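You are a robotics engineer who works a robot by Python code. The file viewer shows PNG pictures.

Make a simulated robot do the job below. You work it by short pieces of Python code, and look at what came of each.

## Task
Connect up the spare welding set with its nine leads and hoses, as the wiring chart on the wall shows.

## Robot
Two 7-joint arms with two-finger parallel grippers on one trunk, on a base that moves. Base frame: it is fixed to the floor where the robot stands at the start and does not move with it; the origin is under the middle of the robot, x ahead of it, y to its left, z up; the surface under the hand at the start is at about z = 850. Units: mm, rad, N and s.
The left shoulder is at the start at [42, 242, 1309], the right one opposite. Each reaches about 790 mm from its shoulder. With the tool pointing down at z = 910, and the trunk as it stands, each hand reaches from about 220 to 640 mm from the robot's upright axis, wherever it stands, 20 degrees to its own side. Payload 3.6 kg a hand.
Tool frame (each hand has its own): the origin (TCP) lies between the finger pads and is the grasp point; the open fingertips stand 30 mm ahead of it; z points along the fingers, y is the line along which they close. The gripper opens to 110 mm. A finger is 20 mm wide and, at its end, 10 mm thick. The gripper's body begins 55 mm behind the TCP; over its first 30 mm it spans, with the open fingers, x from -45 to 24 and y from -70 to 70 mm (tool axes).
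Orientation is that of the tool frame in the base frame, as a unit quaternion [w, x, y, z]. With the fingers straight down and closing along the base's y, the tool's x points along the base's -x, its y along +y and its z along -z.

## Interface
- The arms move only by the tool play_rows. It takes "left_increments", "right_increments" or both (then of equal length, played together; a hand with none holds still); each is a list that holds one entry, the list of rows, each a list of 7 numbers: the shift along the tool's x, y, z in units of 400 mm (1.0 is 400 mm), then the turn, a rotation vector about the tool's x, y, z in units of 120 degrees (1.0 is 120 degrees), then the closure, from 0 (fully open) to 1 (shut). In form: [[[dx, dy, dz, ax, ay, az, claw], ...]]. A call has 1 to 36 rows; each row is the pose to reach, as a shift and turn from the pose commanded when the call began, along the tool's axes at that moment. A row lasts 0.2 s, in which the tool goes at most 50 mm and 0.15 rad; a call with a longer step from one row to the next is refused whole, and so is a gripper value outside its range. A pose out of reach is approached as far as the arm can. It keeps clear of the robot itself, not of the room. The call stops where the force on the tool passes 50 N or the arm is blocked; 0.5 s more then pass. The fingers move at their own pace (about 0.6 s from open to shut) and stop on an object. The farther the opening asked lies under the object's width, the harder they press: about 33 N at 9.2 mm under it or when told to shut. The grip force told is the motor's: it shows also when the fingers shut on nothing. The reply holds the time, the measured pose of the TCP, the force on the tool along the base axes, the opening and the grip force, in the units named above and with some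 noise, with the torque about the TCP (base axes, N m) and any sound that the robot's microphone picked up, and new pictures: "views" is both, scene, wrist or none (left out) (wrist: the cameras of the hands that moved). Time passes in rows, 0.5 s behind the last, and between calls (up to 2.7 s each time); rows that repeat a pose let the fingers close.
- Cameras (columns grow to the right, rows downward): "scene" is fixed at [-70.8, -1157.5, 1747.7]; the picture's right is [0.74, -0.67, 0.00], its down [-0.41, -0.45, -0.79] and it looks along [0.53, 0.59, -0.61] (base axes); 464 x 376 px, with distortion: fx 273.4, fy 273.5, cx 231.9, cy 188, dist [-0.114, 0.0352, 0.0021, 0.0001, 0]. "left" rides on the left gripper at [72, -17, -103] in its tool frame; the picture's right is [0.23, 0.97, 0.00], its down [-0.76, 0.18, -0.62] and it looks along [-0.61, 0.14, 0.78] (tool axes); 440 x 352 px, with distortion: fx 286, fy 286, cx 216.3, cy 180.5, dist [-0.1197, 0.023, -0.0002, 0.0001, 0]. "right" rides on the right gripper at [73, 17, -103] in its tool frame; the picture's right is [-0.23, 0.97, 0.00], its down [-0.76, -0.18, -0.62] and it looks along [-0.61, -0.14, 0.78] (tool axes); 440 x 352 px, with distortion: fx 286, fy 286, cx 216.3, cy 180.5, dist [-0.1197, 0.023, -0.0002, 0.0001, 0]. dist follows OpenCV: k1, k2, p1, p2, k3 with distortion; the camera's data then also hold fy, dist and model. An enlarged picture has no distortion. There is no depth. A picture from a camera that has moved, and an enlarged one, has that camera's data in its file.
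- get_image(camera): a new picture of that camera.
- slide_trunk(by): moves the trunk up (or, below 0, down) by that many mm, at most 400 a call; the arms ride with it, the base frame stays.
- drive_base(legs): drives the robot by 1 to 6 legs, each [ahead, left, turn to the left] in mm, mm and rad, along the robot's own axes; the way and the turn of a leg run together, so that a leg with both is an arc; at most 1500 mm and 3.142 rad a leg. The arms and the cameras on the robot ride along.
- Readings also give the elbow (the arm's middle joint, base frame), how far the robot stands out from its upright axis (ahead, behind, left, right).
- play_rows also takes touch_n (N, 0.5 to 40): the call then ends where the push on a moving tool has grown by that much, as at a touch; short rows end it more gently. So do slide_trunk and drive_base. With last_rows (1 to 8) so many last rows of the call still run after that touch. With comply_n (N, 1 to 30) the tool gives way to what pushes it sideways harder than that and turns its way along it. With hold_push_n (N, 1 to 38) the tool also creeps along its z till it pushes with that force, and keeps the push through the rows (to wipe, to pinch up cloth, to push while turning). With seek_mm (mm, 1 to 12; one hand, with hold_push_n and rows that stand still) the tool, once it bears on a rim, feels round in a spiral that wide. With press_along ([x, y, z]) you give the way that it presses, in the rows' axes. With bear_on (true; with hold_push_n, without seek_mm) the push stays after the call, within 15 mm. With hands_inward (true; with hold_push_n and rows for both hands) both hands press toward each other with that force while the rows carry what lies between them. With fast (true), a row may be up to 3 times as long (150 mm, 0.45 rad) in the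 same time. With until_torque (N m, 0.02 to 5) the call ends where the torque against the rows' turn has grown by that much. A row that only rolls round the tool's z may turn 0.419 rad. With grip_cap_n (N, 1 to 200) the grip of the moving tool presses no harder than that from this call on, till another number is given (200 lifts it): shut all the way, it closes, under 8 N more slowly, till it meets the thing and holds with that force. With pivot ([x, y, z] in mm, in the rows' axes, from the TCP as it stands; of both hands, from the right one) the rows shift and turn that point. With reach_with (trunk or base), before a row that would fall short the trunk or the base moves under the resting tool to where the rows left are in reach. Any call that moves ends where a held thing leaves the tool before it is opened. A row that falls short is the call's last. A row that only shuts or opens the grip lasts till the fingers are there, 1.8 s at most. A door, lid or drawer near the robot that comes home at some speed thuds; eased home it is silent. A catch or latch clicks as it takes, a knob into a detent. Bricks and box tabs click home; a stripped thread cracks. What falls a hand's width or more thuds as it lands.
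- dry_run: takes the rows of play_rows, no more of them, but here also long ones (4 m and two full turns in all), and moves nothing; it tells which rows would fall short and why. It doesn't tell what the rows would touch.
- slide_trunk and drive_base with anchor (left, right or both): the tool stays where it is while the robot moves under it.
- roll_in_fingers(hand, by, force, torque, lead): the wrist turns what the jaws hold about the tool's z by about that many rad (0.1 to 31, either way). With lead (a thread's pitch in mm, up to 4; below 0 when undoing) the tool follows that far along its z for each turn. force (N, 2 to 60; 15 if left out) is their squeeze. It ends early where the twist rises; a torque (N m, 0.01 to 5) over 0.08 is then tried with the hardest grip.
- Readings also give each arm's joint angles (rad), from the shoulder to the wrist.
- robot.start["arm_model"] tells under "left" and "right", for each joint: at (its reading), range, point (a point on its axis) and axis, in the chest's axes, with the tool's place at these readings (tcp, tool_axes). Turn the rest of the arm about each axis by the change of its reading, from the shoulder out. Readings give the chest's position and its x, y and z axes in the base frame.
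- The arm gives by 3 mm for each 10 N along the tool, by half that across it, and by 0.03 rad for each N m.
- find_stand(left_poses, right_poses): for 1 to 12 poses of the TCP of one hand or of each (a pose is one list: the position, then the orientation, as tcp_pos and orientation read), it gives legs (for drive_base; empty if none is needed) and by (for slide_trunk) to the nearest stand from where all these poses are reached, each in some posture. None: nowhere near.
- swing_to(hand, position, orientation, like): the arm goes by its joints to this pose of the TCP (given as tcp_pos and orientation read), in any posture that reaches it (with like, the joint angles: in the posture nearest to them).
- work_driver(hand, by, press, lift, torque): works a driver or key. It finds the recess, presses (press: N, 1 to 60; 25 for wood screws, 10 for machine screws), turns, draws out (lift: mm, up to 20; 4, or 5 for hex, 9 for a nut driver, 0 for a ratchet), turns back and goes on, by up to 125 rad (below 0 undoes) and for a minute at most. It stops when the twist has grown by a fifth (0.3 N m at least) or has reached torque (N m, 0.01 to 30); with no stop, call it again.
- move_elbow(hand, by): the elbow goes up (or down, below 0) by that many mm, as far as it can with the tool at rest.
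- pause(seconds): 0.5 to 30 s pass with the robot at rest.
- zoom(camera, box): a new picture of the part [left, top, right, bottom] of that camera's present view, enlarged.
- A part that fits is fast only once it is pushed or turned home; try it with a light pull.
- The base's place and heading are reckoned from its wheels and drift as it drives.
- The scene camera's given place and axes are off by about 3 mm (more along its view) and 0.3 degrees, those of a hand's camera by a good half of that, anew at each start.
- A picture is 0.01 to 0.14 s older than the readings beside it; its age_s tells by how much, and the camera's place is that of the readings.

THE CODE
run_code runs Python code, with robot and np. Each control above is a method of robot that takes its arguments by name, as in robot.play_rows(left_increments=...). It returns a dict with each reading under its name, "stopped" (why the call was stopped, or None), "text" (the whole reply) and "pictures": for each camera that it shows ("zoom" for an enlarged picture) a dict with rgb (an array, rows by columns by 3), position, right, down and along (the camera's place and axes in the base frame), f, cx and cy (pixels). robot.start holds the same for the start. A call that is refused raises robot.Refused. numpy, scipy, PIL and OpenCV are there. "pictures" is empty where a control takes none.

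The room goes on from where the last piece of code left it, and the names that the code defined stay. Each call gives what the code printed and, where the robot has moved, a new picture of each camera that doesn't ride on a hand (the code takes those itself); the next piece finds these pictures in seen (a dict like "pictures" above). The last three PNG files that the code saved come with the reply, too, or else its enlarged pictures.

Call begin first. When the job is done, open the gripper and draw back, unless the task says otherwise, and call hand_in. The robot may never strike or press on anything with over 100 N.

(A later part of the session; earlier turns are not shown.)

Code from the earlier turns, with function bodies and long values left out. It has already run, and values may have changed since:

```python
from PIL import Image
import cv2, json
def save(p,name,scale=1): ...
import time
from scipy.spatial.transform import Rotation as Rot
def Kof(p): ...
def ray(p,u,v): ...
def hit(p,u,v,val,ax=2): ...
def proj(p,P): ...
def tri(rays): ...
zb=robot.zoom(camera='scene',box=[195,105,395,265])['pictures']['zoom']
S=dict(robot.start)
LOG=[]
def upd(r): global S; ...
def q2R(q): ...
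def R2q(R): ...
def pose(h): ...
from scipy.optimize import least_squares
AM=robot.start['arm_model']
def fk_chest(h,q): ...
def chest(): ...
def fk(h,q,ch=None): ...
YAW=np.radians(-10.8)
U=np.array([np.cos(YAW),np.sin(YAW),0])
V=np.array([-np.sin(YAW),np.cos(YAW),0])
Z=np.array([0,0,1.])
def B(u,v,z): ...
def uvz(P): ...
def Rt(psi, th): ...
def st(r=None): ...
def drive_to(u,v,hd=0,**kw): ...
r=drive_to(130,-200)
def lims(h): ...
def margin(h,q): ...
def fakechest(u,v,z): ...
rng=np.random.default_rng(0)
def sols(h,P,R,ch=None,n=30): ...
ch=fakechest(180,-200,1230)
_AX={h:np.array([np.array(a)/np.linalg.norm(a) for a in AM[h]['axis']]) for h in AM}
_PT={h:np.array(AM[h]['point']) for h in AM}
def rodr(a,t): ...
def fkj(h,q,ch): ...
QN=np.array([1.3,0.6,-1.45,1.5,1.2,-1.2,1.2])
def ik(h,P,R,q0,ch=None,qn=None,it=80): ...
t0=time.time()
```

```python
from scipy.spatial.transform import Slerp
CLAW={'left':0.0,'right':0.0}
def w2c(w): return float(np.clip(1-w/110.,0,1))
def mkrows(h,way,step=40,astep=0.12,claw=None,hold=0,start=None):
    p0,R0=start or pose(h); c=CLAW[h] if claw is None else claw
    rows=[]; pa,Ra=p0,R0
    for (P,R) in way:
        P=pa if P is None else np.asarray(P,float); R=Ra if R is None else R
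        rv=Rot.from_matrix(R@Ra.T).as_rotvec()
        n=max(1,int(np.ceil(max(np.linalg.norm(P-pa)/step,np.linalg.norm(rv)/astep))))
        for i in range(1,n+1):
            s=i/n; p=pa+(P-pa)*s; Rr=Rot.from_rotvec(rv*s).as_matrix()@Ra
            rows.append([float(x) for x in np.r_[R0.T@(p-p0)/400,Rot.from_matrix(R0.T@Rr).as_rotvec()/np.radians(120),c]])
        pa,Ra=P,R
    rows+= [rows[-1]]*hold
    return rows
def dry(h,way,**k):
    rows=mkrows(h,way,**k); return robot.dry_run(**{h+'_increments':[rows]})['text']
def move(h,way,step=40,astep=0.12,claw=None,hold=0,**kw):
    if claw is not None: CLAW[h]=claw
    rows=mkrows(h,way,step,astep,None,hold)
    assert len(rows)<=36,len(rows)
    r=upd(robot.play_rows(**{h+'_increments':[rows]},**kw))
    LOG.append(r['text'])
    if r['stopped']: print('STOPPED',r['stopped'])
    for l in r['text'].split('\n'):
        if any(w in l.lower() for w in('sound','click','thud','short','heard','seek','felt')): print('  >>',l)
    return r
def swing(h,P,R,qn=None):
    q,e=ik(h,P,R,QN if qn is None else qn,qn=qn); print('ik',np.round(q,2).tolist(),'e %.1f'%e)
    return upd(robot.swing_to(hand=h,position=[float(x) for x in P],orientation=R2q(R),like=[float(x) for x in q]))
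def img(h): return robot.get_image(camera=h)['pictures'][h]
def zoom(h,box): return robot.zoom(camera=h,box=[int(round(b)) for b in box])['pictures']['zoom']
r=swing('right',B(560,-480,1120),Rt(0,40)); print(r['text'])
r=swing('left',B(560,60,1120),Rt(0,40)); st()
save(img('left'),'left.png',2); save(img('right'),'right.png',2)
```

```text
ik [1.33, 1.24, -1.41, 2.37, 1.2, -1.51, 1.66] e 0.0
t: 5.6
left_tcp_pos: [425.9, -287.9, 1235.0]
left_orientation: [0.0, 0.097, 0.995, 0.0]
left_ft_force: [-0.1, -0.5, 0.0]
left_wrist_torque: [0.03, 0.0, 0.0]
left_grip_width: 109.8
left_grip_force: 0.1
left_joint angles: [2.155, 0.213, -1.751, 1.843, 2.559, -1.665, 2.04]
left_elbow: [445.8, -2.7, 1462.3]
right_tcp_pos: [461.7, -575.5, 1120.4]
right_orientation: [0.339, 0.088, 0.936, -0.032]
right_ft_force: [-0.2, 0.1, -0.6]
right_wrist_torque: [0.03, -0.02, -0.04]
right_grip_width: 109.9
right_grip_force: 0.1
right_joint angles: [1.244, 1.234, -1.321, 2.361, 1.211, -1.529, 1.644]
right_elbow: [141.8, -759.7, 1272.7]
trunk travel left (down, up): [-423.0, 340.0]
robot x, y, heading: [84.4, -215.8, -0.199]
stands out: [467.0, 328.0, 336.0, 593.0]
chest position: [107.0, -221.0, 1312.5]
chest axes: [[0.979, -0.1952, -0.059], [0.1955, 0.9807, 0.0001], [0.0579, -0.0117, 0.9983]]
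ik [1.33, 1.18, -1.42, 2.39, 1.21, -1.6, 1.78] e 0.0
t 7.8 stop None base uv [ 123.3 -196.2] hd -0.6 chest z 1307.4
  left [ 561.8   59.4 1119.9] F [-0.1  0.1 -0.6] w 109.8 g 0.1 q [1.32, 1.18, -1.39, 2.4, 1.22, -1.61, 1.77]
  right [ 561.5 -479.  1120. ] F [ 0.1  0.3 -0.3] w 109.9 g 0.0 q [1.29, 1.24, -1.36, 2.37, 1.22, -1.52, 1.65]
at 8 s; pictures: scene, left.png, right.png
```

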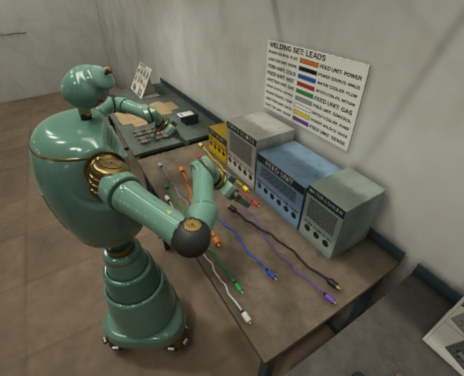

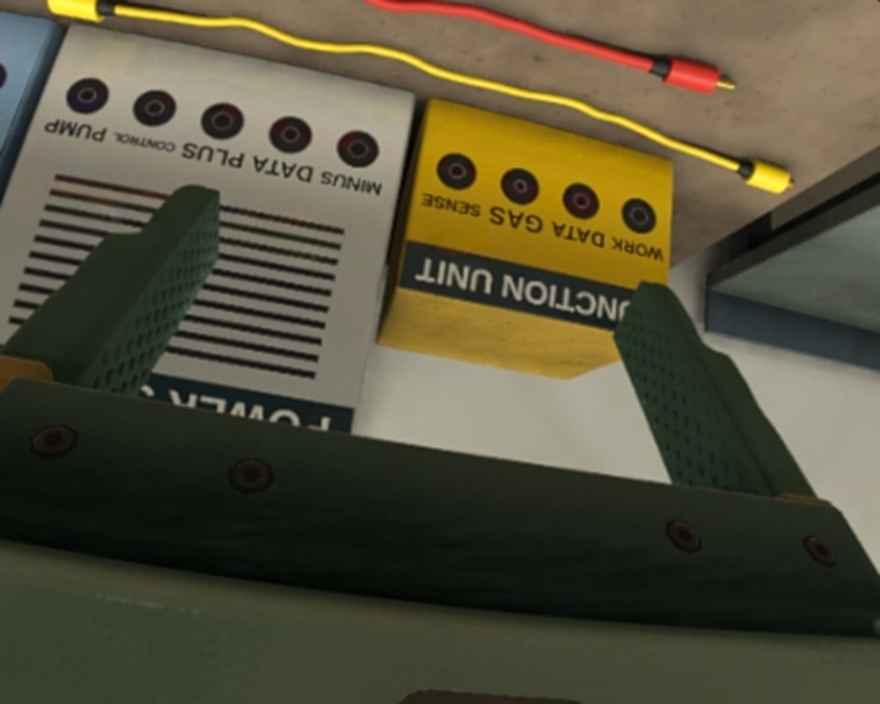

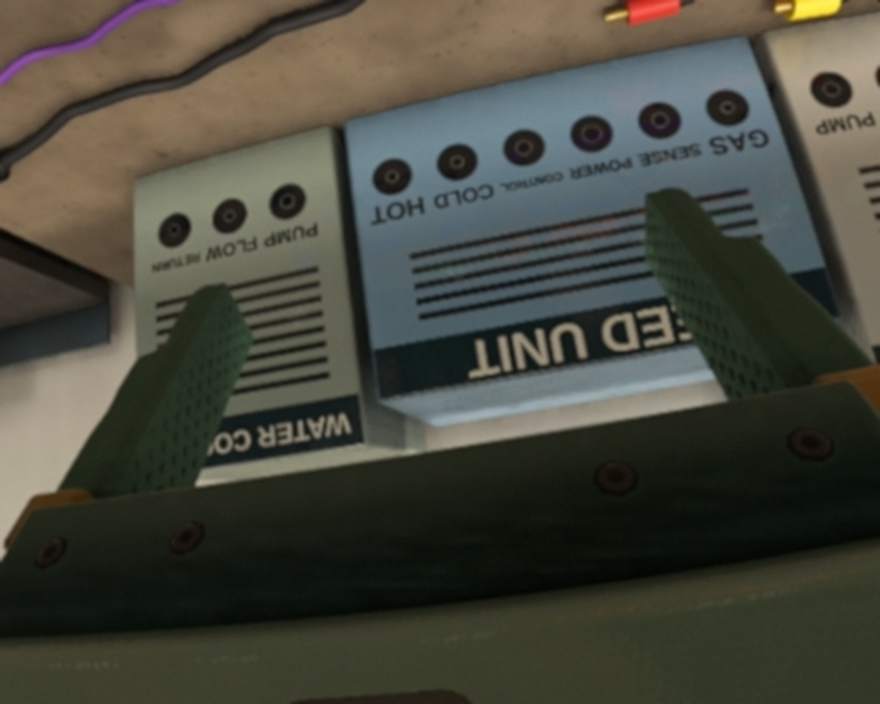

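```python
pl=img('left'); pr=img('right')
z1=zoom('left',[165,55,245,115]); save(z1,'a.png',2)
z2=zoom('right',[70,80,160,135]); save(z2,'b.png',2)
def hitn(p,u,v,n,val):
    o,d=ray(p,u,v); return o+d*(val-o@n)/(d@n)
print({k:v for k,v in z1.items() if k!='rgb'})
L={'J_WORK':(638,215),'J_DATA':(581,201),'J_GAS':(520,186),'J_SENSE':(456,170),'P_MINUS':(358,149),'P_DATA':(290,133),'P_PLUS':(222,120),'P_CONTROL':(154,107),'P_PUMP':(88,95)}
Rr={'P_PUMP':(831,89),'F_GAS':(727,107),'F_SENSE':(659,119),'F_POWER':(592,133),'F_CONTROL':(524,147),'F_COLD':(457,161),'F_HOT':(392,176),'W_PUMP':(288,200),'W_FLOW':(230,215),'W_RETURN':(175,230)}
SC={'J_WORK':(74,196),'J_DATA':(91,211),'J_GAS':(109,227),'J_SENSE':(128,244),'P_MINUS':(158,270),'P_DATA':(179,288),'P_PLUS':(201,307),'P_CONTROL':(224,328),'P_PUMP':(248,349),'F_GAS':(288,383),'F_SENSE':(316,407),'F_POWER':(345,433),'F_CONTROL':(375,460),'F_COLD':(407,488),'F_HOT':(441,519),'W_PUMP':(504,573),'W_FLOW':(544,608),'W_RETURN':(586,645)}
for D,p in [(L,pl),(Rr,pr)]:
  for k,(a,b) in D.items():
    P,e=tri([ray(p,a/2-.25,b/2-.25),ray(zb,SC[k][0]/2-.25,SC[k][1]/2-.25)]); print(k,uvz(P),np.round(e,1),uvz(hitn(p,a/2-.25,b/2-.25,U,846)))
```

```text
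{'position': array([ 439.7,  -40.3, 1150.9]), 'right': array([ 0. ,  1. , -0.1]), 'down': array([0.2, 0.1, 1. ]), 'along': array([ 1. , -0. , -0.2]), 'f': 1532.7, 'cx': 282.5, 'cy': 697.4, 'age_s': 0.036}
J_WORK [837.  250.1 916. ] [3.3 3.3] [846.  254.2 907.1]
J_DATA [837.1 199.  916. ] [3. 3.] [846.  202.  907.4]
J_GAS [837.  146.9 915.9] [2.9 2.9] [846.  148.7 907.3]
J_SENSE [837.   94.4 915.2] [3. 3.] [846.   94.8 906.4]
P_MINUS [837.8  17.  915. ] [2.7 2.7] [846.   15.6 907. ]
P_DATA [837.3 -35.4 914.9] [3.6 3.6] [846.  -38.5 905.5]
P_PLUS [837.3 -87.5 915.2] [3.6 3.6] [846.  -91.9 906. ]
P_CONTROL [ 837.3 -139.9  914.7] [3.2 3.2] [ 846.  -145.6  905.9]
P_PUMP [ 837.5 -191.4  914.5] [3.2 3.2] [ 846.  -198.3  905.8]
P_PUMP [ 843.8 -184.5  911.7] [0. 0.] [ 846.  -182.9  910.4]
F_GAS [ 843.6 -266.7  912.4] [1. 1.] [ 846.  -266.1  910.1]
F_SENSE [ 844.2 -319.4  911.8] [1.4 1.4] [ 846.  -319.4  909.4]
F_POWER [ 843.9 -372.3  912.1] [0.7 0.7] [ 846.  -372.1  910.1]
F_CONTROL [ 842.2 -425.7  913.2] [0.8 0.8] [ 846.  -425.7  910.1]
F_COLD [ 841.2 -478.5  913.8] [1.2 1.2] [ 846.  -479.3  909.6]
F_HOT [ 840.5 -531.5  913.9] [0.7 0.7] [ 846.  -532.8  909.9]
W_PUMP [ 841.1 -619.7  913.6] [1.5 1.5] [ 846.  -622.5  909.1]
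W_FLOW [ 840.6 -672.1  914.3] [1.4 1.4] [ 846.  -675.9  909.5]
W_RETURN [ 839.5 -724.1  915.5] [1.4 1.4] [ 846.  -729.4  910.1]
at 8 s; pictures: a.png, b.png
```

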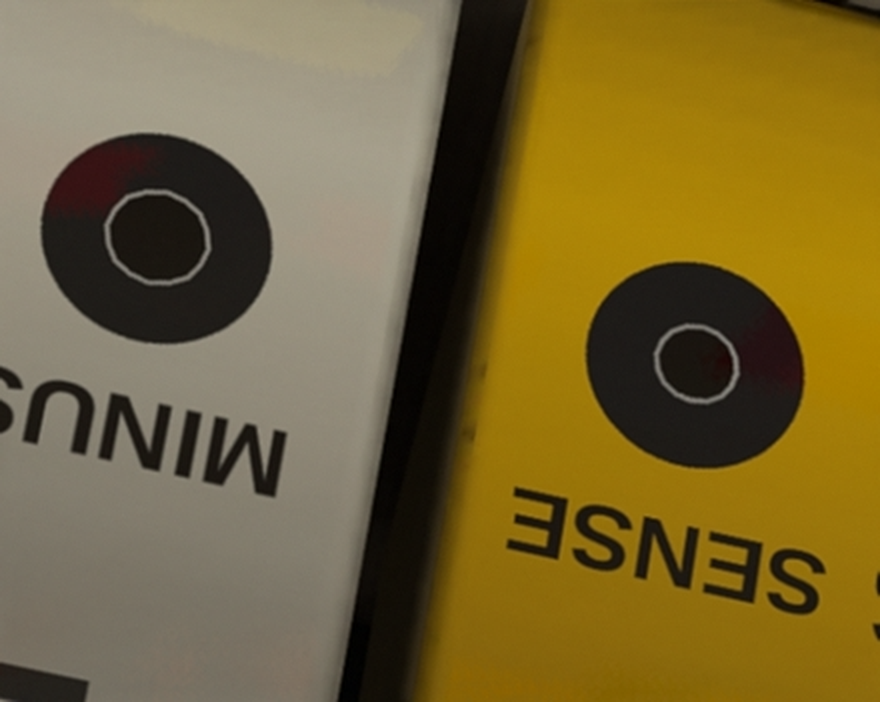

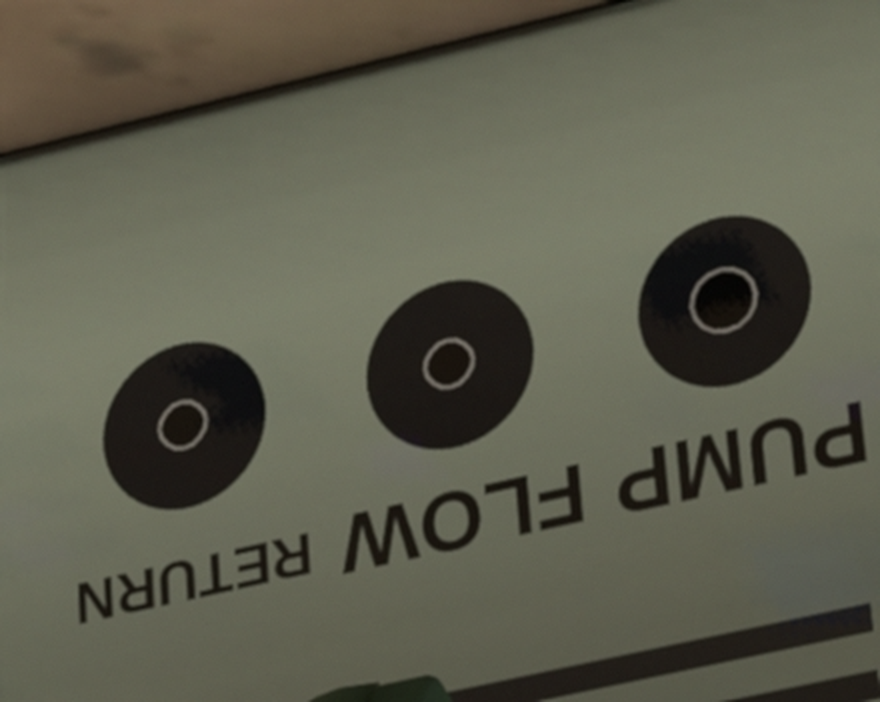

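```python
t0=time.time(); zs=zoom('scene',[20,60,270,350]); print(time.time()-t0)
from PIL import ImageDraw
def overlay(p,name,P3=(),scale=2,rot=False,lab=None,col=(255,0,255)):
    im=Image.fromarray(p['rgb']).resize((p['rgb'].shape[1]*scale,p['rgb'].shape[0]*scale),Image.LANCZOS); d=ImageDraw.Draw(im)
    if len(P3):
        for i,(a,b) in enumerate((proj(p,np.array(P3))+.5)*scale):
            d.ellipse([a-2,b-2,a+2,b+2],fill=col)
            if lab: d.text((a+4,b-4),str(lab[i]),fill=col)
    if rot: im=im.rotate(180)
    im.save(name)
P3=[];lab=[]
for z in [50,300,600,800,950,1100]:
    for du in [0,100,200,300]: P3.append(B(123+du,-196,z)); lab.append(f'{du},{z}')
overlay(zs,'a.png',P3,lab=lab,col=(255,255,0))
```

```text
0.9417357444763184
at 8 s; pictures: a.png
```

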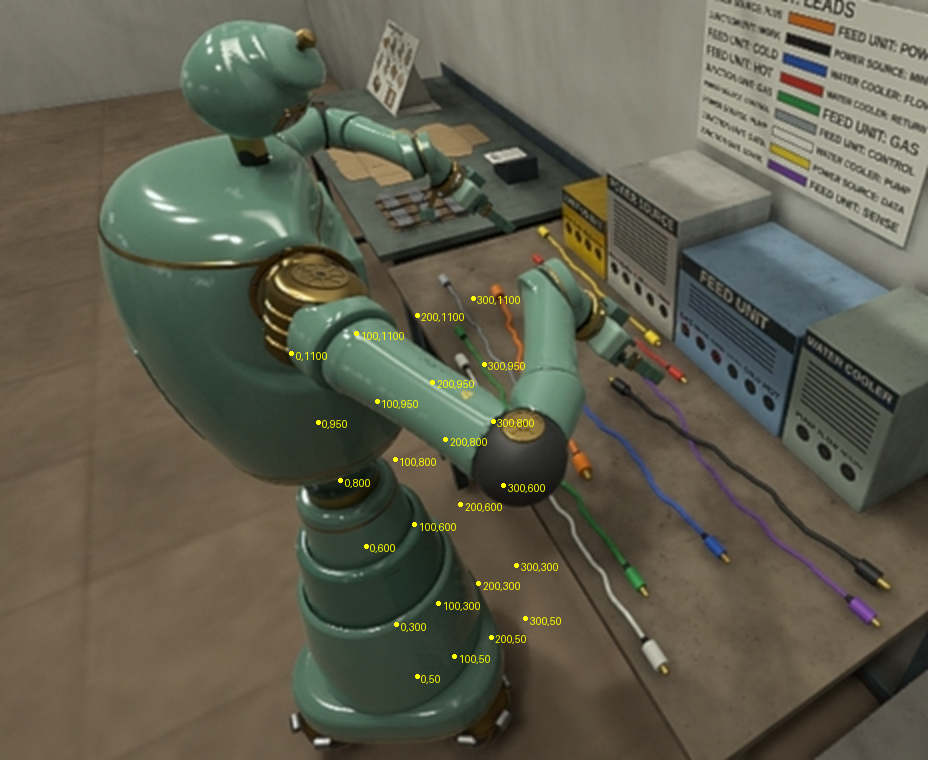

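```python
r=drive_to(170,-200); r=upd(robot.slide_trunk(by=-70)); st()
SOCK={}
for names,v0 in [(['J_WORK','J_DATA','J_GAS','J_SENSE'],251),(['P_MINUS','P_DATA','P_PLUS','P_CONTROL','P_PUMP'],19),(['F_GAS','F_SENSE','F_POWER','F_CONTROL','F_COLD','F_HOT'],-268),(['W_PUMP','W_FLOW','W_RETURN'],-620)]:
    for i,n in enumerate(names): SOCK[n]=B(840,v0-52.2*i,914)
def rectify(p,C,e1,e2,half,res):
    n=int(half[0]/res); m=int(half[1]/res)
    a,b=np.meshgrid(np.arange(-n,n+1)*res,np.arange(-m,m+1)*res)
    P=C+a.reshape(-1,1)*e1+b.reshape(-1,1)*e2
    uv=projf(p,P).reshape(a.shape+(2,)).astype(np.float32)
    return cv2.remap(p['rgb'],uv[...,0],uv[...,1],cv2.INTER_CUBIC,borderMode=cv2.BORDER_CONSTANT)
def projf(p,P):
    P=np.atleast_2d(P)-np.array(p['position']); z=P@p['along']; x=P@p['right']/z; y=P@p['down']/z
    K,D=Kof(p); r2=x*x+y*y; k=1+D[0]*r2+D[1]*r2*r2
    xd=x*k+2*D[2]*x*y+D[3]*(r2+2*x*x); yd=y*k+D[2]*(r2+2*y*y)+2*D[3]*x*y
    return np.stack([K[0,0]*xd+K[0,2],K[1,1]*yd+K[1,2]],1)
from scipy.ndimage import map_coordinates, gaussian_filter
def circfit(x,y):
    A=np.c_[2*x,2*y,np.ones_like(x)]; s=np.linalg.lstsq(A,x*x+y*y,rcond=None)[0]; return s[0],s[1],np.sqrt(s[2]+s[0]**2+s[1]**2)
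def find_sock(p,C,search=12,R0=16.,res=0.25,dbg=None):
    half=R0+search+5
    im=rectify(p,C,-V,-Z,(half,half),res); g=np.log(im.astype(float).mean(2)+15); n=g.shape[0]//2
    gs=gaussian_filter(g,2.0)
    # coarse: ring contrast
    k=int((R0+3)/res); yy,xx=np.mgrid[-k:k+1,-k:k+1]*res; rr=np.hypot(xx,yy)
    T=((rr>R0+.5)&(rr<R0+2.5))/1.; T/=T.sum(); T2=((rr<R0-.5)&(rr>R0-3))/1.; T-=T2/T2.sum()
    sc=cv2.matchTemplate(gs.astype(np.float32),T.astype(np.float32),cv2.TM_CCORR); j,i=np.unravel_index(sc.argmax(),sc.shape)
    cx,cy=(i+k-n)*res,(j+k-n)*res
    gl=gaussian_filter(im.astype(float).mean(2),1.0)
    an=np.linspace(0,2*np.pi,120,endpoint=False); Rr=R0
    for it in range(2):
        rs=np.arange(Rr-2.5,Rr+2.5,0.05)
        X=cx+np.outer(np.cos(an),rs); Y=cy+np.outer(np.sin(an),rs)
        pr=map_coordinates(gl,[Y/res+n,X/res+n],order=1); dp=gaussian_filter(np.gradient(pr,axis=1),(0,5))
        ii=dp.argmax(1); stg=dp.max(1); x=X[np.arange(120),ii]; y=Y[np.arange(120),ii]
        ok=stg>0.3*np.percentile(stg,70)
        for th in [1.0,0.5,0.3]:
            if ok.sum()<10: return None
            cx,cy,Rr=circfit(x[ok],y[ok]); e=np.hypot(x-cx,y-cy)-Rr; ok=(np.abs(e)<th)&(stg>0.3*np.percentile(stg,70))
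    P=C-V*cx-Z*cy
    if dbg is not None:
        im=im.copy(); cv2.circle(im,(int(round((cx/res+n)*16)),int(round((cy/res+n)*16))),int(Rr/res*16),(255,0,255),1,cv2.LINE_AA,4); dbg.append(im)
    return dict(P=P,R=Rr,n=int(ok.sum()),rms=float(np.std(e[ok])) if ok.sum() else 9,sc=float(sc.max()),uv=projf(p,P)[0])
def zoom_at(h,pic,Ps,mm=30,minw=74):
    uv=proj(pic,np.atleast_2d(Ps)); d=np.linalg.norm(np.atleast_2d(Ps)-pic['position'],axis=1).min(); m=mm*pic['f']/d
    x0,y0=uv.min(0)-m; x1,y1=uv.max(0)+m; H,W=pic['rgb'].shape[:2]
    w=max(x1-x0,(y1-y0)*W/H,minw); w=min(w,W); hh=w*H/W; cx=np.clip((x0+x1)/2,w/2,W-w/2); cy=np.clip((y0+y1)/2,hh/2,H-hh/2)
    return zoom(h,[cx-w/2,cy-hh/2,cx+w/2,cy+hh/2])
move('left',[(B(700,-20,1000),Rt(0,35))]); move('right',[(B(700,-420,1000),Rt(0,35))]); st()
dbg=[]
for h,ns in [('left',['P_MINUS','P_DATA','P_PLUS']),('right',['F_POWER','F_CONTROL','F_COLD'])]:
    p=img(h); overlay(p,h+'.png',[SOCK[n] for n in SOCK if abs(uvz(SOCK[n]-p['position'])[1])<250],rot=True)
    t0=time.time(); z=zoom_at(h,p,[SOCK[n] for n in ns]); print(time.time()-t0)
    for n in ns:
        d=find_sock(z,SOCK[n],dbg=dbg); print(n,uvz(d['P']),d)
Image.fromarray(np.vstack([np.hstack(dbg[:3]),np.hstack(dbg[3:])])).save('a.png')
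```

```text
t 10.4 stop None base uv [ 169.4 -199.4] hd -0.3 chest z 1238.8
  left [ 605.7   57.9 1050.2] F [-0.2 -0.   0.6] w 109.8 g 0.1 q [1.03, 1.16, -1.03, 2.45, 1.26, -1.76, 1.75]
  right [ 605.3 -483.3 1049.7] F [-0.2 -0.5  0.1] w 109.9 g 0.0 q [0.98, 1.22, -0.97, 2.43, 1.25, -1.66, 1.64]
t 13.1 stop None base uv [ 169.4 -199.4] hd -0.3 chest z 1239.0
  left [ 700.2  -20.2 1001.3] F [0.2 0.2 1.3] w 109.8 g 0.1 q [1.09, 0.72, -1.12, 1.99, 1.2, -1.8, 1.66]
  right [ 701.6 -419.7 1000.6] F [ 0.3 -0.   0.6] w 109.9 g 0.1 q [1.05, 0.8, -1.06, 1.99, 1.21, -1.73, 1.54]
0.5947165489196777
P_MINUS [840.   19.4 912.4] {'P': array([ 828.8, -138.3,  912.4]), 'R': np.float64(16.314912205439647), 'n': 120, 'rms': 0.03150114218825755, 'sc': 1.255083680152893, 'uv': array([359.6, 204.8])}
P_DATA [840.  -33.5 912.3] {'P': array([ 818.8, -190.3,  912.3]), 'R': np.float64(16.378598769635293), 'n': 120, 'rms': 0.0372443179232857, 'sc': 1.2342464923858643, 'uv': array([225.7, 176.5])}
P_PLUS [840.  -86.7 912.3] {'P': array([ 808.9, -242.5,  912.3]), 'R': np.float64(16.35878777320737), 'n': 120, 'rms': 0.022085059532505537, 'sc': 1.226325273513794, 'uv': array([ 83.8, 146.5])}
0.5038671493530273
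F_POWER [ 840.  -375.2  914.1] {'P': array([ 754.8, -525.9,  914.1]), 'R': np.float64(16.251946904574936), 'n': 120, 'rms': 0.02503955224063951, 'sc': 1.089749813079834, 'uv': array([346.1, 151.8])}
F_CONTROL [ 840. -428.  914.] {'P': array([ 744.9, -577.8,  914. ]), 'R': np.float64(16.21601277981799), 'n': 120, 'rms': 0.03198593180036705, 'sc': 1.16087806224823, 'uv': array([205.8, 181.1])}
F_COLD [ 840.  -481.1  914. ] {'P': array([ 735., -630.,  914.]), 'R': np.float64(16.270978176586784), 'n': 120, 'rms': 0.026551551384945547, 'sc': 1.1074142456054688, 'uv': array([ 72.2, 209. ])}
at 13 s; pictures: scene, left.png, right.png, a.png
```

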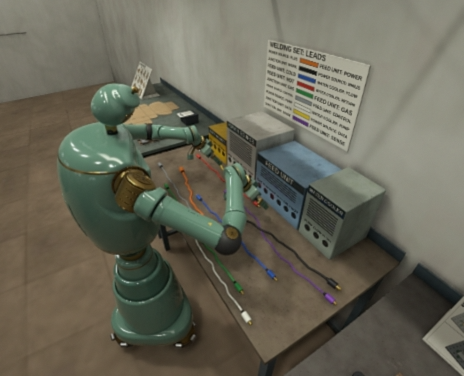

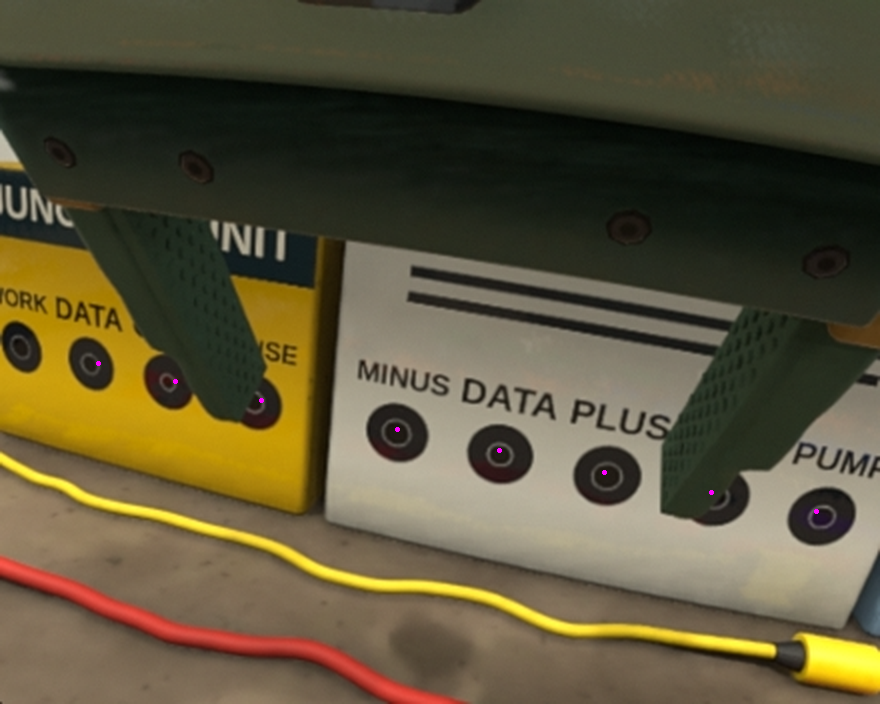

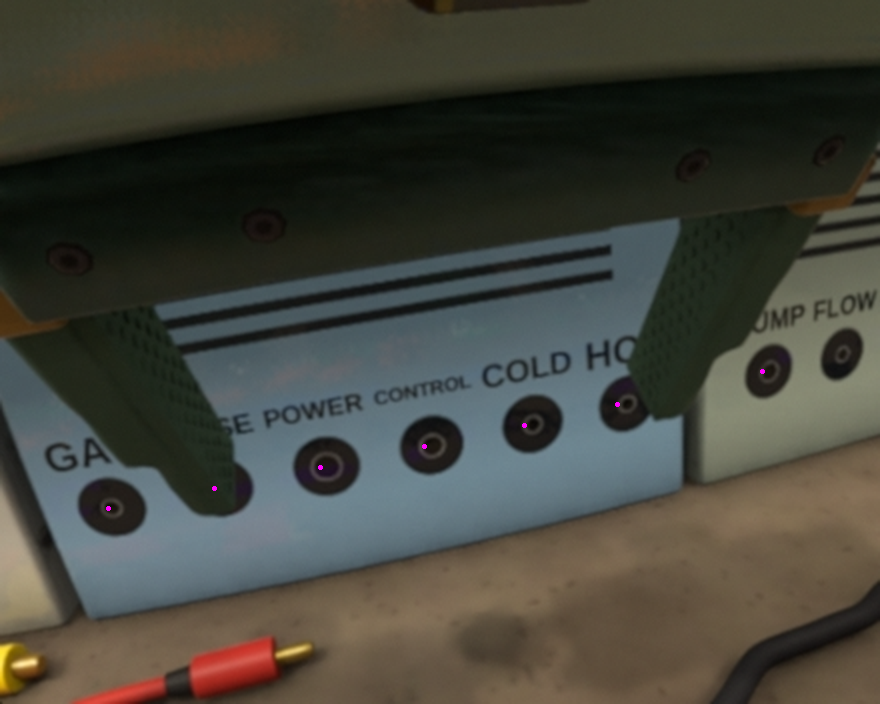

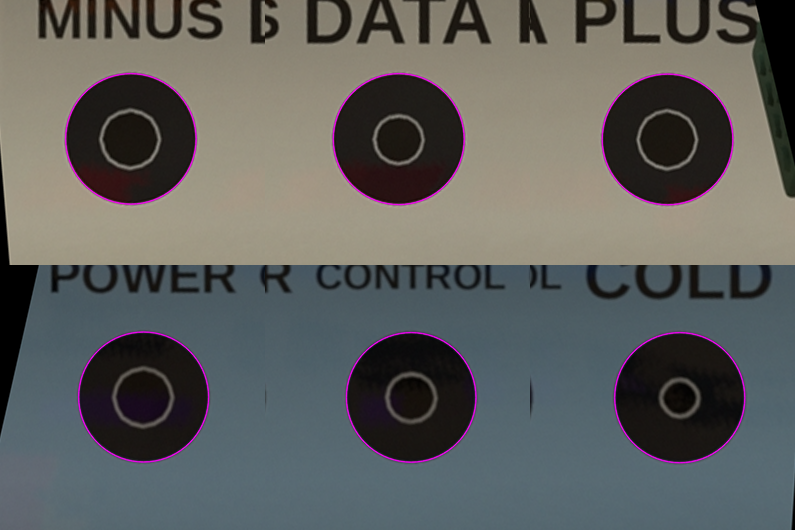

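```python
OBS=[]
def visible(h,p,P,marg=14):
    uv=proj(p,P)[0]; 
    if (P-p['position'])@p['along']<50: return False
    C=(P-p['position']); 
    if abs(C@p['right'])/(C@p['along'])>0.9: return False
    return marg<uv[0]<440-marg and marg<uv[1]<185
def collect(h,store=None,names=None,rmax=330):
    p=img(h); out=[]
    ns=[n for n in (names or SOCK) if visible(h,p,SOCK[n],22) and np.linalg.norm(SOCK[n]-p['position'])<rmax]
    for i in range(0,len(ns),3):
        grp=ns[i:i+3]; z=zoom_at(h,p,[SOCK[n] for n in grp])
        for n in grp:
            d=find_sock(z,SOCK[n])
            if d and d['n']>=85 and d['rms']<0.12 and 15<d['R']<17.5:
                o=dict(h=h,n=n,cam={k:v for k,v in z.items() if k!='rgb'},uv=d['uv'],R=d['R'],P=d['P'],tcp=pose(h),t=S['t']); out.append(o)
    if store is not None: store+=out
    return out
def rz(a): return Rot.from_rotvec([0,0,np.radians(a)]).as_matrix()
def ru(a): return Rot.from_rotvec(U*np.radians(a)).as_matrix()
t0=time.time()
for h,v0,sg in [('left',-20,1),('right',-420,-1)]:
    for (u,dv,z,psi,th,roll) in [(700,0,1000,0,35,0),(770,0,950,0,35,0),(760,-40,960,-25,40,0),(750,100,960,20,30,0),(740,90,970,-25,40,20),(720,-30,970,0,45,-25),(680,0,950,0,50,0),(740,0,1030,0,15,0),(740,-80,970,0,35,10)]:
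        move(h,[(B(u,v0+sg*dv,z),ru(roll*sg)@Rt(psi*sg,th))],hold=2)
        o=collect(h,OBS); print(h,[(x['n'],uvz(x['P'])[1:].round(1).tolist(),round(x['R'],2)) for x in o])
    move(h,[(B(650,v0+sg*60,1030),Rt(0,35))])
print(time.time()-t0)
```

```text
left [('P_MINUS', [19.2, 912.4], np.float64(16.28)), ('P_DATA', [-33.6, 912.4], np.float64(16.35)), ('P_PLUS', [-86.7, 912.4], np.float64(16.32)), ('P_PUMP', [-192.7, 912.4], np.float64(16.3))]
left [('P_MINUS', [19.1, 913.4], np.float64(16.41)), ('P_DATA', [-34.3, 913.3], np.float64(16.48)), ('P_CONTROL', [-141.5, 913.1], np.float64(16.54))]
left [('P_MINUS', [20.5, 913.2], np.float64(16.4)), ('P_DATA', [-32.7, 913.0], np.float64(16.45)), ('P_PLUS', [-86.2, 912.8], np.float64(16.41)), ('P_CONTROL', [-139.6, 912.7], np.float64(16.43))]
left [('J_GAS', [150.8, 914.3], np.float64(16.3)), ('J_SENSE', [97.8, 914.2], np.float64(16.31))]
left [('J_DATA', [201.5, 912.5], np.float64(16.34)), ('J_GAS', [148.5, 912.3], np.float64(16.36)), ('J_SENSE', [95.3, 912.1], np.float64(16.36)), ('P_MINUS', [15.3, 911.8], np.float64(16.47)), ('P_DATA', [-38.1, 911.6], np.float64(16.54))]
left [('P_MINUS', [19.0, 913.2], np.float64(16.33)), ('P_DATA', [-34.0, 913.0], np.float64(16.4)), ('P_PLUS', [-87.3, 912.9], np.float64(16.39)), ('P_CONTROL', [-140.5, 912.7], np.float64(16.44)), ('P_PUMP', [-193.8, 912.6], np.float64(16.42))]
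left [('P_MINUS', [19.7, 913.5], np.float64(16.24)), ('P_DATA', [-33.0, 913.5], np.float64(16.29)), ('P_PLUS', [-85.9, 913.5], np.float64(16.26)), ('P_PUMP', [-191.6, 913.5], np.float64(16.23))]
left [('P_MINUS', [18.8, 908.3], np.float64(16.49)), ('P_DATA', [-34.8, 908.3], np.float64(16.57)), ('P_PLUS', [-88.7, 908.4], np.float64(16.56)), ('P_PUMP', [-196.6, 908.4], np.float64(16.56))]
left [('J_SENSE', [100.6, 913.0], np.float64(16.23)), ('P_DATA', [-31.4, 913.0], np.float64(16.32)), ('P_PLUS', [-84.4, 913.0], np.float64(16.29)), ('P_CONTROL', [-137.4, 913.0], np.float64(16.32))]
right [('F_GAS', [-268.5, 914.1], np.float64(16.27)), ('F_POWER', [-374.3, 913.9], np.float64(16.22)), ('F_CONTROL', [-427.2, 913.8], np.float64(16.2)), ('F_COLD', [-480.2, 913.6], np.float64(16.25))]
right [('F_POWER', [-375.3, 915.0], np.float64(16.33)), ('F_CONTROL', [-428.5, 915.0], np.float64(16.29)), ('F_COLD', [-481.8, 915.0], np.float64(16.42))]
right [('F_GAS', [-267.1, 912.9], np.float64(16.36)), ('F_SENSE', [-320.5, 912.9], np.float64(16.36)), ('F_POWER', [-373.8, 912.9], np.float64(16.36)), ('F_CONTROL', [-427.1, 912.9], np.float64(16.35)), ('F_COLD', [-480.7, 912.9], np.float64(16.43))]
right [('F_CONTROL', [-426.8, 914.4], np.float64(16.33)), ('F_HOT', [-533.5, 914.3], np.float64(16.33)), ('W_PUMP', [-623.8, 914.4], np.float64(16.48))]
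right [('F_POWER', [-370.6, 913.9], np.float64(16.26)), ('F_CONTROL', [-423.6, 913.8], np.float64(16.23)), ('F_COLD', [-476.8, 913.7], np.float64(16.3)), ('F_HOT', [-529.9, 913.7], np.float64(16.3)), ('W_PUMP', [-619.9, 913.6], np.float64(16.33))]
right [('F_GAS', [-268.4, 914.6], np.float64(16.32)), ('F_SENSE', [-321.5, 914.7], np.float64(16.27)), ('F_POWER', [-374.5, 914.7], np.float64(16.26)), ('F_CONTROL', [-427.4, 914.7], np.float64(16.31))]
right [('F_GAS', [-269.9, 915.8], np.float64(16.23)), ('F_POWER', [-375.5, 915.7], np.float64(16.18)), ('F_CONTROL', [-428.1, 915.7], np.float64(16.16)), ('F_COLD', [-481.0, 915.6], np.float64(16.21))]
right [('F_GAS', [-268.1, 909.8], np.float64(16.4)), ('F_POWER', [-375.0, 909.8], np.float64(16.38)), ('F_CONTROL', [-428.3, 909.7], np.float64(16.35)), ('F_COLD', [-482.0, 909.8], np.float64(16.39))]
right [('F_SENSE', [-322.0, 915.2], np.float64(16.25)), ('F_POWER', [-375.1, 915.2], np.float64(16.25)), ('F_CONTROL', [-428.1, 915.1], np.float64(16.24)), ('F_COLD', [-481.3, 915.0], np.float64(16.3)), ('F_HOT', [-534.5, 915.0], np.float64(16.27))]
60.73605418205261
at 44 s; pictures: scene, 106_zoom.png, 109_zoom.png, 110_zoom.png
```

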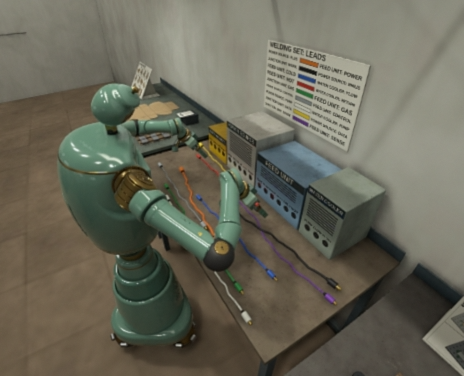

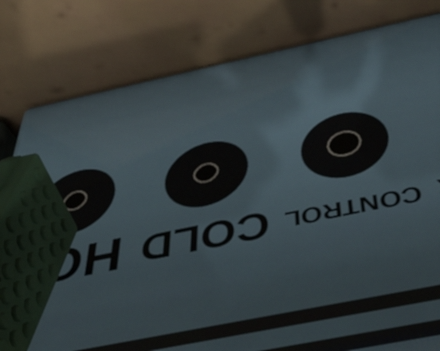

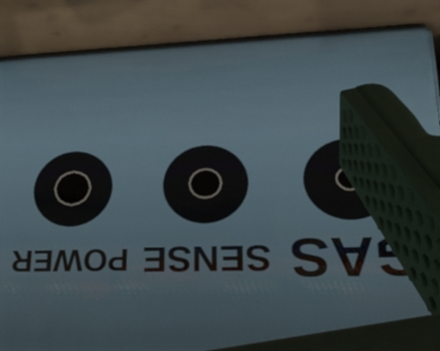

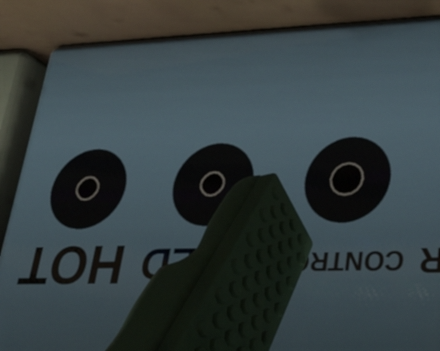

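```python
UN={'J':['J_WORK','J_DATA','J_GAS','J_SENSE'],'P':['P_MINUS','P_DATA','P_PLUS','P_CONTROL','P_PUMP'],'F':['F_GAS','F_SENSE','F_POWER','F_CONTROL','F_COLD','F_HOT'],'W':['W_PUMP','W_FLOW','W_RETURN']}
def corr(p,c):
    M=np.stack([p['right'],p['down'],p['along']],1); q=dict(p)
    q['position']=np.array(p['position'])+M@c[:3]; M2=M@Rot.from_rotvec(np.array(c[3:])/1000).as_matrix()
    q['right'],q['down'],q['along']=M2.T; return q
def model(x):
    u0,yaw,z,sp=x[12:16]; out={}
    for j,(k,ns) in enumerate(UN.items()):
        for i,n in enumerate(ns):
            v=x[16+j]-sp*i; out[n]=B(u0+yaw/1000*(v+200),v,z)
    return out
def res(x,full=False):
    M=model(x); e=[]
    for o in OBS:
        c=corr(o['cam'],x[:6] if o['h']=='left' else x[6:12]); d=np.linalg.norm(M[o['n']]-c['position'])
        e.append((projf(c,M[o['n']])[0]-o['uv'])*d/c['f'])
    e=np.array(e)
    if full: return e
    return np.r_[e.ravel()/0.3,x[0:3]/2,x[3:6]/4,x[6:9]/2,x[9:12]/4]
x0=np.r_[np.zeros(12),835,0,914,52,251,19,-268,-620]
s=least_squares(res,x0); xc=s.x; print(np.round(xc,2).tolist())
print(np.round(np.sqrt(np.diag(np.linalg.inv(s.jac.T@s.jac))),2).tolist())
e=res(xc,True); print('rms',e.std(0).round(3).tolist())
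for t in sorted(set(o['t'] for o in OBS)):
    ee=np.array([e[i] for i,o in enumerate(OBS) if o['t']==t]); print(t,ee.mean(0).round(2).tolist(),ee.std(0).round(2).tolist())
```

```text
[0.07, -0.55, 0.31, -6.28, 0.59, -1.0, 0.04, -0.29, -1.04, 0.12, -2.36, 0.26, 834.35, 1.17, 916.1, 51.85, 250.69, 18.4, -271.84, -619.06]
[0.32, 0.41, 0.24, 1.52, 1.03, 0.56, 0.33, 0.37, 0.21, 1.33, 1.05, 0.56, 0.14, 0.55, 0.17, 0.04, 0.27, 0.2, 0.23, 0.28]
rms [0.796, 0.726]
13.8 [-0.34, -0.55] [0.39, 0.21]
15.0 [0.82, -0.19] [0.08, 0.05]
16.2 [-1.18, 0.07] [0.08, 0.04]
18.4 [-0.56, -1.91] [0.11, 0.0]
20.6 [0.8, 0.3] [0.34, 0.07]
22.7 [0.02, 0.56] [0.12, 0.05]
24.0 [-1.16, 0.27] [0.5, 0.08]
25.8 [1.24, 0.53] [0.41, 0.05]
27.1 [0.06, -0.35] [0.3, 0.03]
29.1 [-0.3, -0.03] [0.23, 0.16]
30.3 [0.58, -1.01] [0.11, 0.03]
31.5 [0.37, 1.42] [0.3, 0.07]
33.8 [0.31, -0.98] [0.18, 0.06]
36.1 [-0.37, -0.17] [0.08, 0.1]
38.2 [-0.63, 0.67] [0.16, 0.14]
39.5 [0.9, -0.17] [0.1, 0.12]
41.4 [0.82, 0.69] [0.2, 0.12]
42.7 [-1.15, -0.98] [0.34, 0.04]
at 44 s; pictures: none, as the robot has not moved
```

```python
for i in range(4):
    r=robot.get_image(camera='left'); p=r['pictures']['left']; print(p['position'].tolist(),p['along'].tolist(),p['right'].tolist())
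for i in range(6):
    r=upd(robot.pause(seconds=0.5)); p=img('left'); print(r['left_tcp_pos'],r['left_orientation'],r['left_joint angles'],r['chest position'],p['position'].tolist(),p['along'].tolist())
    o=collect('left',names=['P_MINUS']); print([uvz(x['P']).round(2).tolist() for x in o],[x['cam']['position'].tolist() for x in o])
```

```text
[525.6, -77.5, 1072.9] [0.9558, -0.0397, -0.2913] [0.0003, 0.991, -0.1342]
[525.6, -77.5, 1072.9] [0.9558, -0.0397, -0.2913] [0.0003, 0.991, -0.1342]
[525.6, -77.5, 1072.9] [0.9558, -0.0397, -0.2913] [0.0003, 0.991, -0.1342]
[525.6, -77.5, 1072.9] [0.9558, -0.0397, -0.2913] [0.0003, 0.991, -0.1342]
[645.5, -81.6, 1029.3] [0.301, 0.089, 0.949, -0.03] [0.981, 0.963, -0.946, 2.241, 1.326, -1.854, 1.66] [166.6, -233.8, 1238.5] [525.8, -77.4, 1072.8] [0.9558, -0.0397, -0.2913]
[] []
[645.5, -81.5, 1029.2] [0.301, 0.089, 0.949, -0.03] [0.981, 0.963, -0.946, 2.241, 1.326, -1.854, 1.66] [166.7, -233.8, 1238.5] [525.8, -77.4, 1072.8] [0.9557, -0.0397, -0.2914]
[] []
[645.5, -81.5, 1029.2] [0.301, 0.089, 0.949, -0.03] [0.981, 0.963, -0.946, 2.241, 1.326, -1.854, 1.66] [166.7, -233.8, 1238.5] [525.8, -77.4, 1072.8] [0.9557, -0.0397, -0.2914]
[] []
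[645.5, -81.5, 1029.2] [0.301, 0.089, 0.949, -0.03] [0.981, 0.963, -0.946, 2.241, 1.326, -1.854, 1.66] [166.7, -233.8, 1238.5] [525.8, -77.3, 1072.8] [0.9557, -0.0396, -0.2914]
[] []
[645.5, -81.5, 1029.2] [0.301, 0.089, 0.949, -0.03] [0.981, 0.963, -0.946, 2.241, 1.326, -1.854, 1.66] [166.7, -233.8, 1238.5] [525.8, -77.4, 1072.8] [0.9557, -0.0397, -0.2914]
[] []
[645.5, -81.5, 1029.2] [0.301, 0.089, 0.949, -0.03] [0.981, 0.963, -0.946, 2.241, 1.326, -1.854, 1.66] [166.7, -233.8, 1238.5] [525.8, -77.4, 1072.8] [0.9557, -0.0397, -0.2914]
[] []
at 48 s; pictures: scene
```

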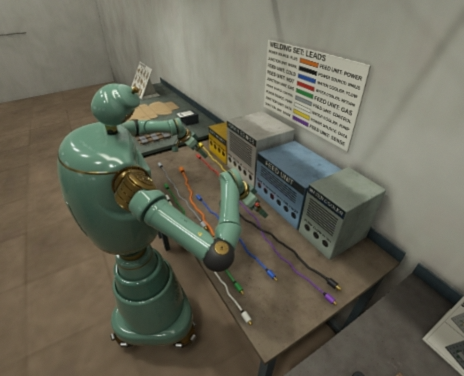

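```python
CAL={'left':xc[:6].copy(),'right':xc[6:12].copy()}
SOCK=model(xc)
def img(h):
    p=robot.get_image(camera=h)['pictures'][h]; return corr(p,CAL[h]) if h in CAL else p
def zoom(h,box):
    p=robot.zoom(camera=h,box=[int(round(b)) for b in box])['pictures']['zoom']; return corr(p,CAL[h]) if h in CAL else p
def ortho(p,ur,vr,z=860,res=1.0,grid=50):
    # picture: up = +u, left = +v
    us=np.arange(ur[1],ur[0],-res); vs=np.arange(vr[1],vr[0],-res)
    VV,UU=np.meshgrid(vs,us); P=UU.reshape(-1,1)*U+VV.reshape(-1,1)*V+z*Z
    uv=projf(p,P); C=P-p['position']; zz=C@p['along']; bad=(zz<10)|(np.hypot(C@p['right'],C@p['down'])>1.3*zz); uv[bad]=-99
    uv=uv.reshape(UU.shape+(2,)).astype(np.float32)
    im=cv2.remap(p['rgb'],uv[...,0],uv[...,1],cv2.INTER_CUBIC)
    return gridon(im,ur,vr,res,grid) if grid else im
def gridon(im,ur,vr,res,grid):
    im=np.ascontiguousarray(im)
    for u in np.arange(np.ceil(ur[0]/grid)*grid,ur[1],grid):
        y=int((ur[1]-u)/res); cv2.putText(im,str(int(u)),(2,y+4),0,0.4,(0,255,255),1)
        for v in np.arange(np.ceil(vr[0]/grid)*grid,vr[1],grid):
            cv2.drawMarker(im,(int((vr[1]-v)/res),y),(0,255,255),0,5,1)
    for v in np.arange(np.ceil(vr[0]/grid)*grid,vr[1],grid): cv2.putText(im,str(int(v)),(int((vr[1]-v)/res)-14,12),0,0.4,(0,255,255),1)
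    return im
move('left',[(B(640,80,1230),Rt(0,-5))]); move('right',[(B(640,-520,1230),Rt(0,-5))],hold=1); st()
pl=img('left'); pr=img('right')
Image.fromarray(ortho(pl,(380,860),(-450,480),860,0.9)).save('a.png')
Image.fromarray(ortho(pr,(380,860),(-1000,-70),860,0.9)).save('b.png')
```

```text
t 51.5 stop None base uv [ 169.4 -199.4] hd -0.3 chest z 1237.7
  left [ 641.4   80.4 1232.2] F [-0.6  0.4  0.5] w 109.8 g 0.0 q [2.25, 0.82, -1.81, 1.56, 2.86, -2.31, 1.6]
  right [ 642.7 -520.9 1229.4] F [-0.3 -0.3 -0.3] w 109.9 g 0.0 q [2.2, 0.87, -1.76, 1.51, 2.86, -2.4, 1.56]
at 51 s; pictures: scene, a.png, b.png
```

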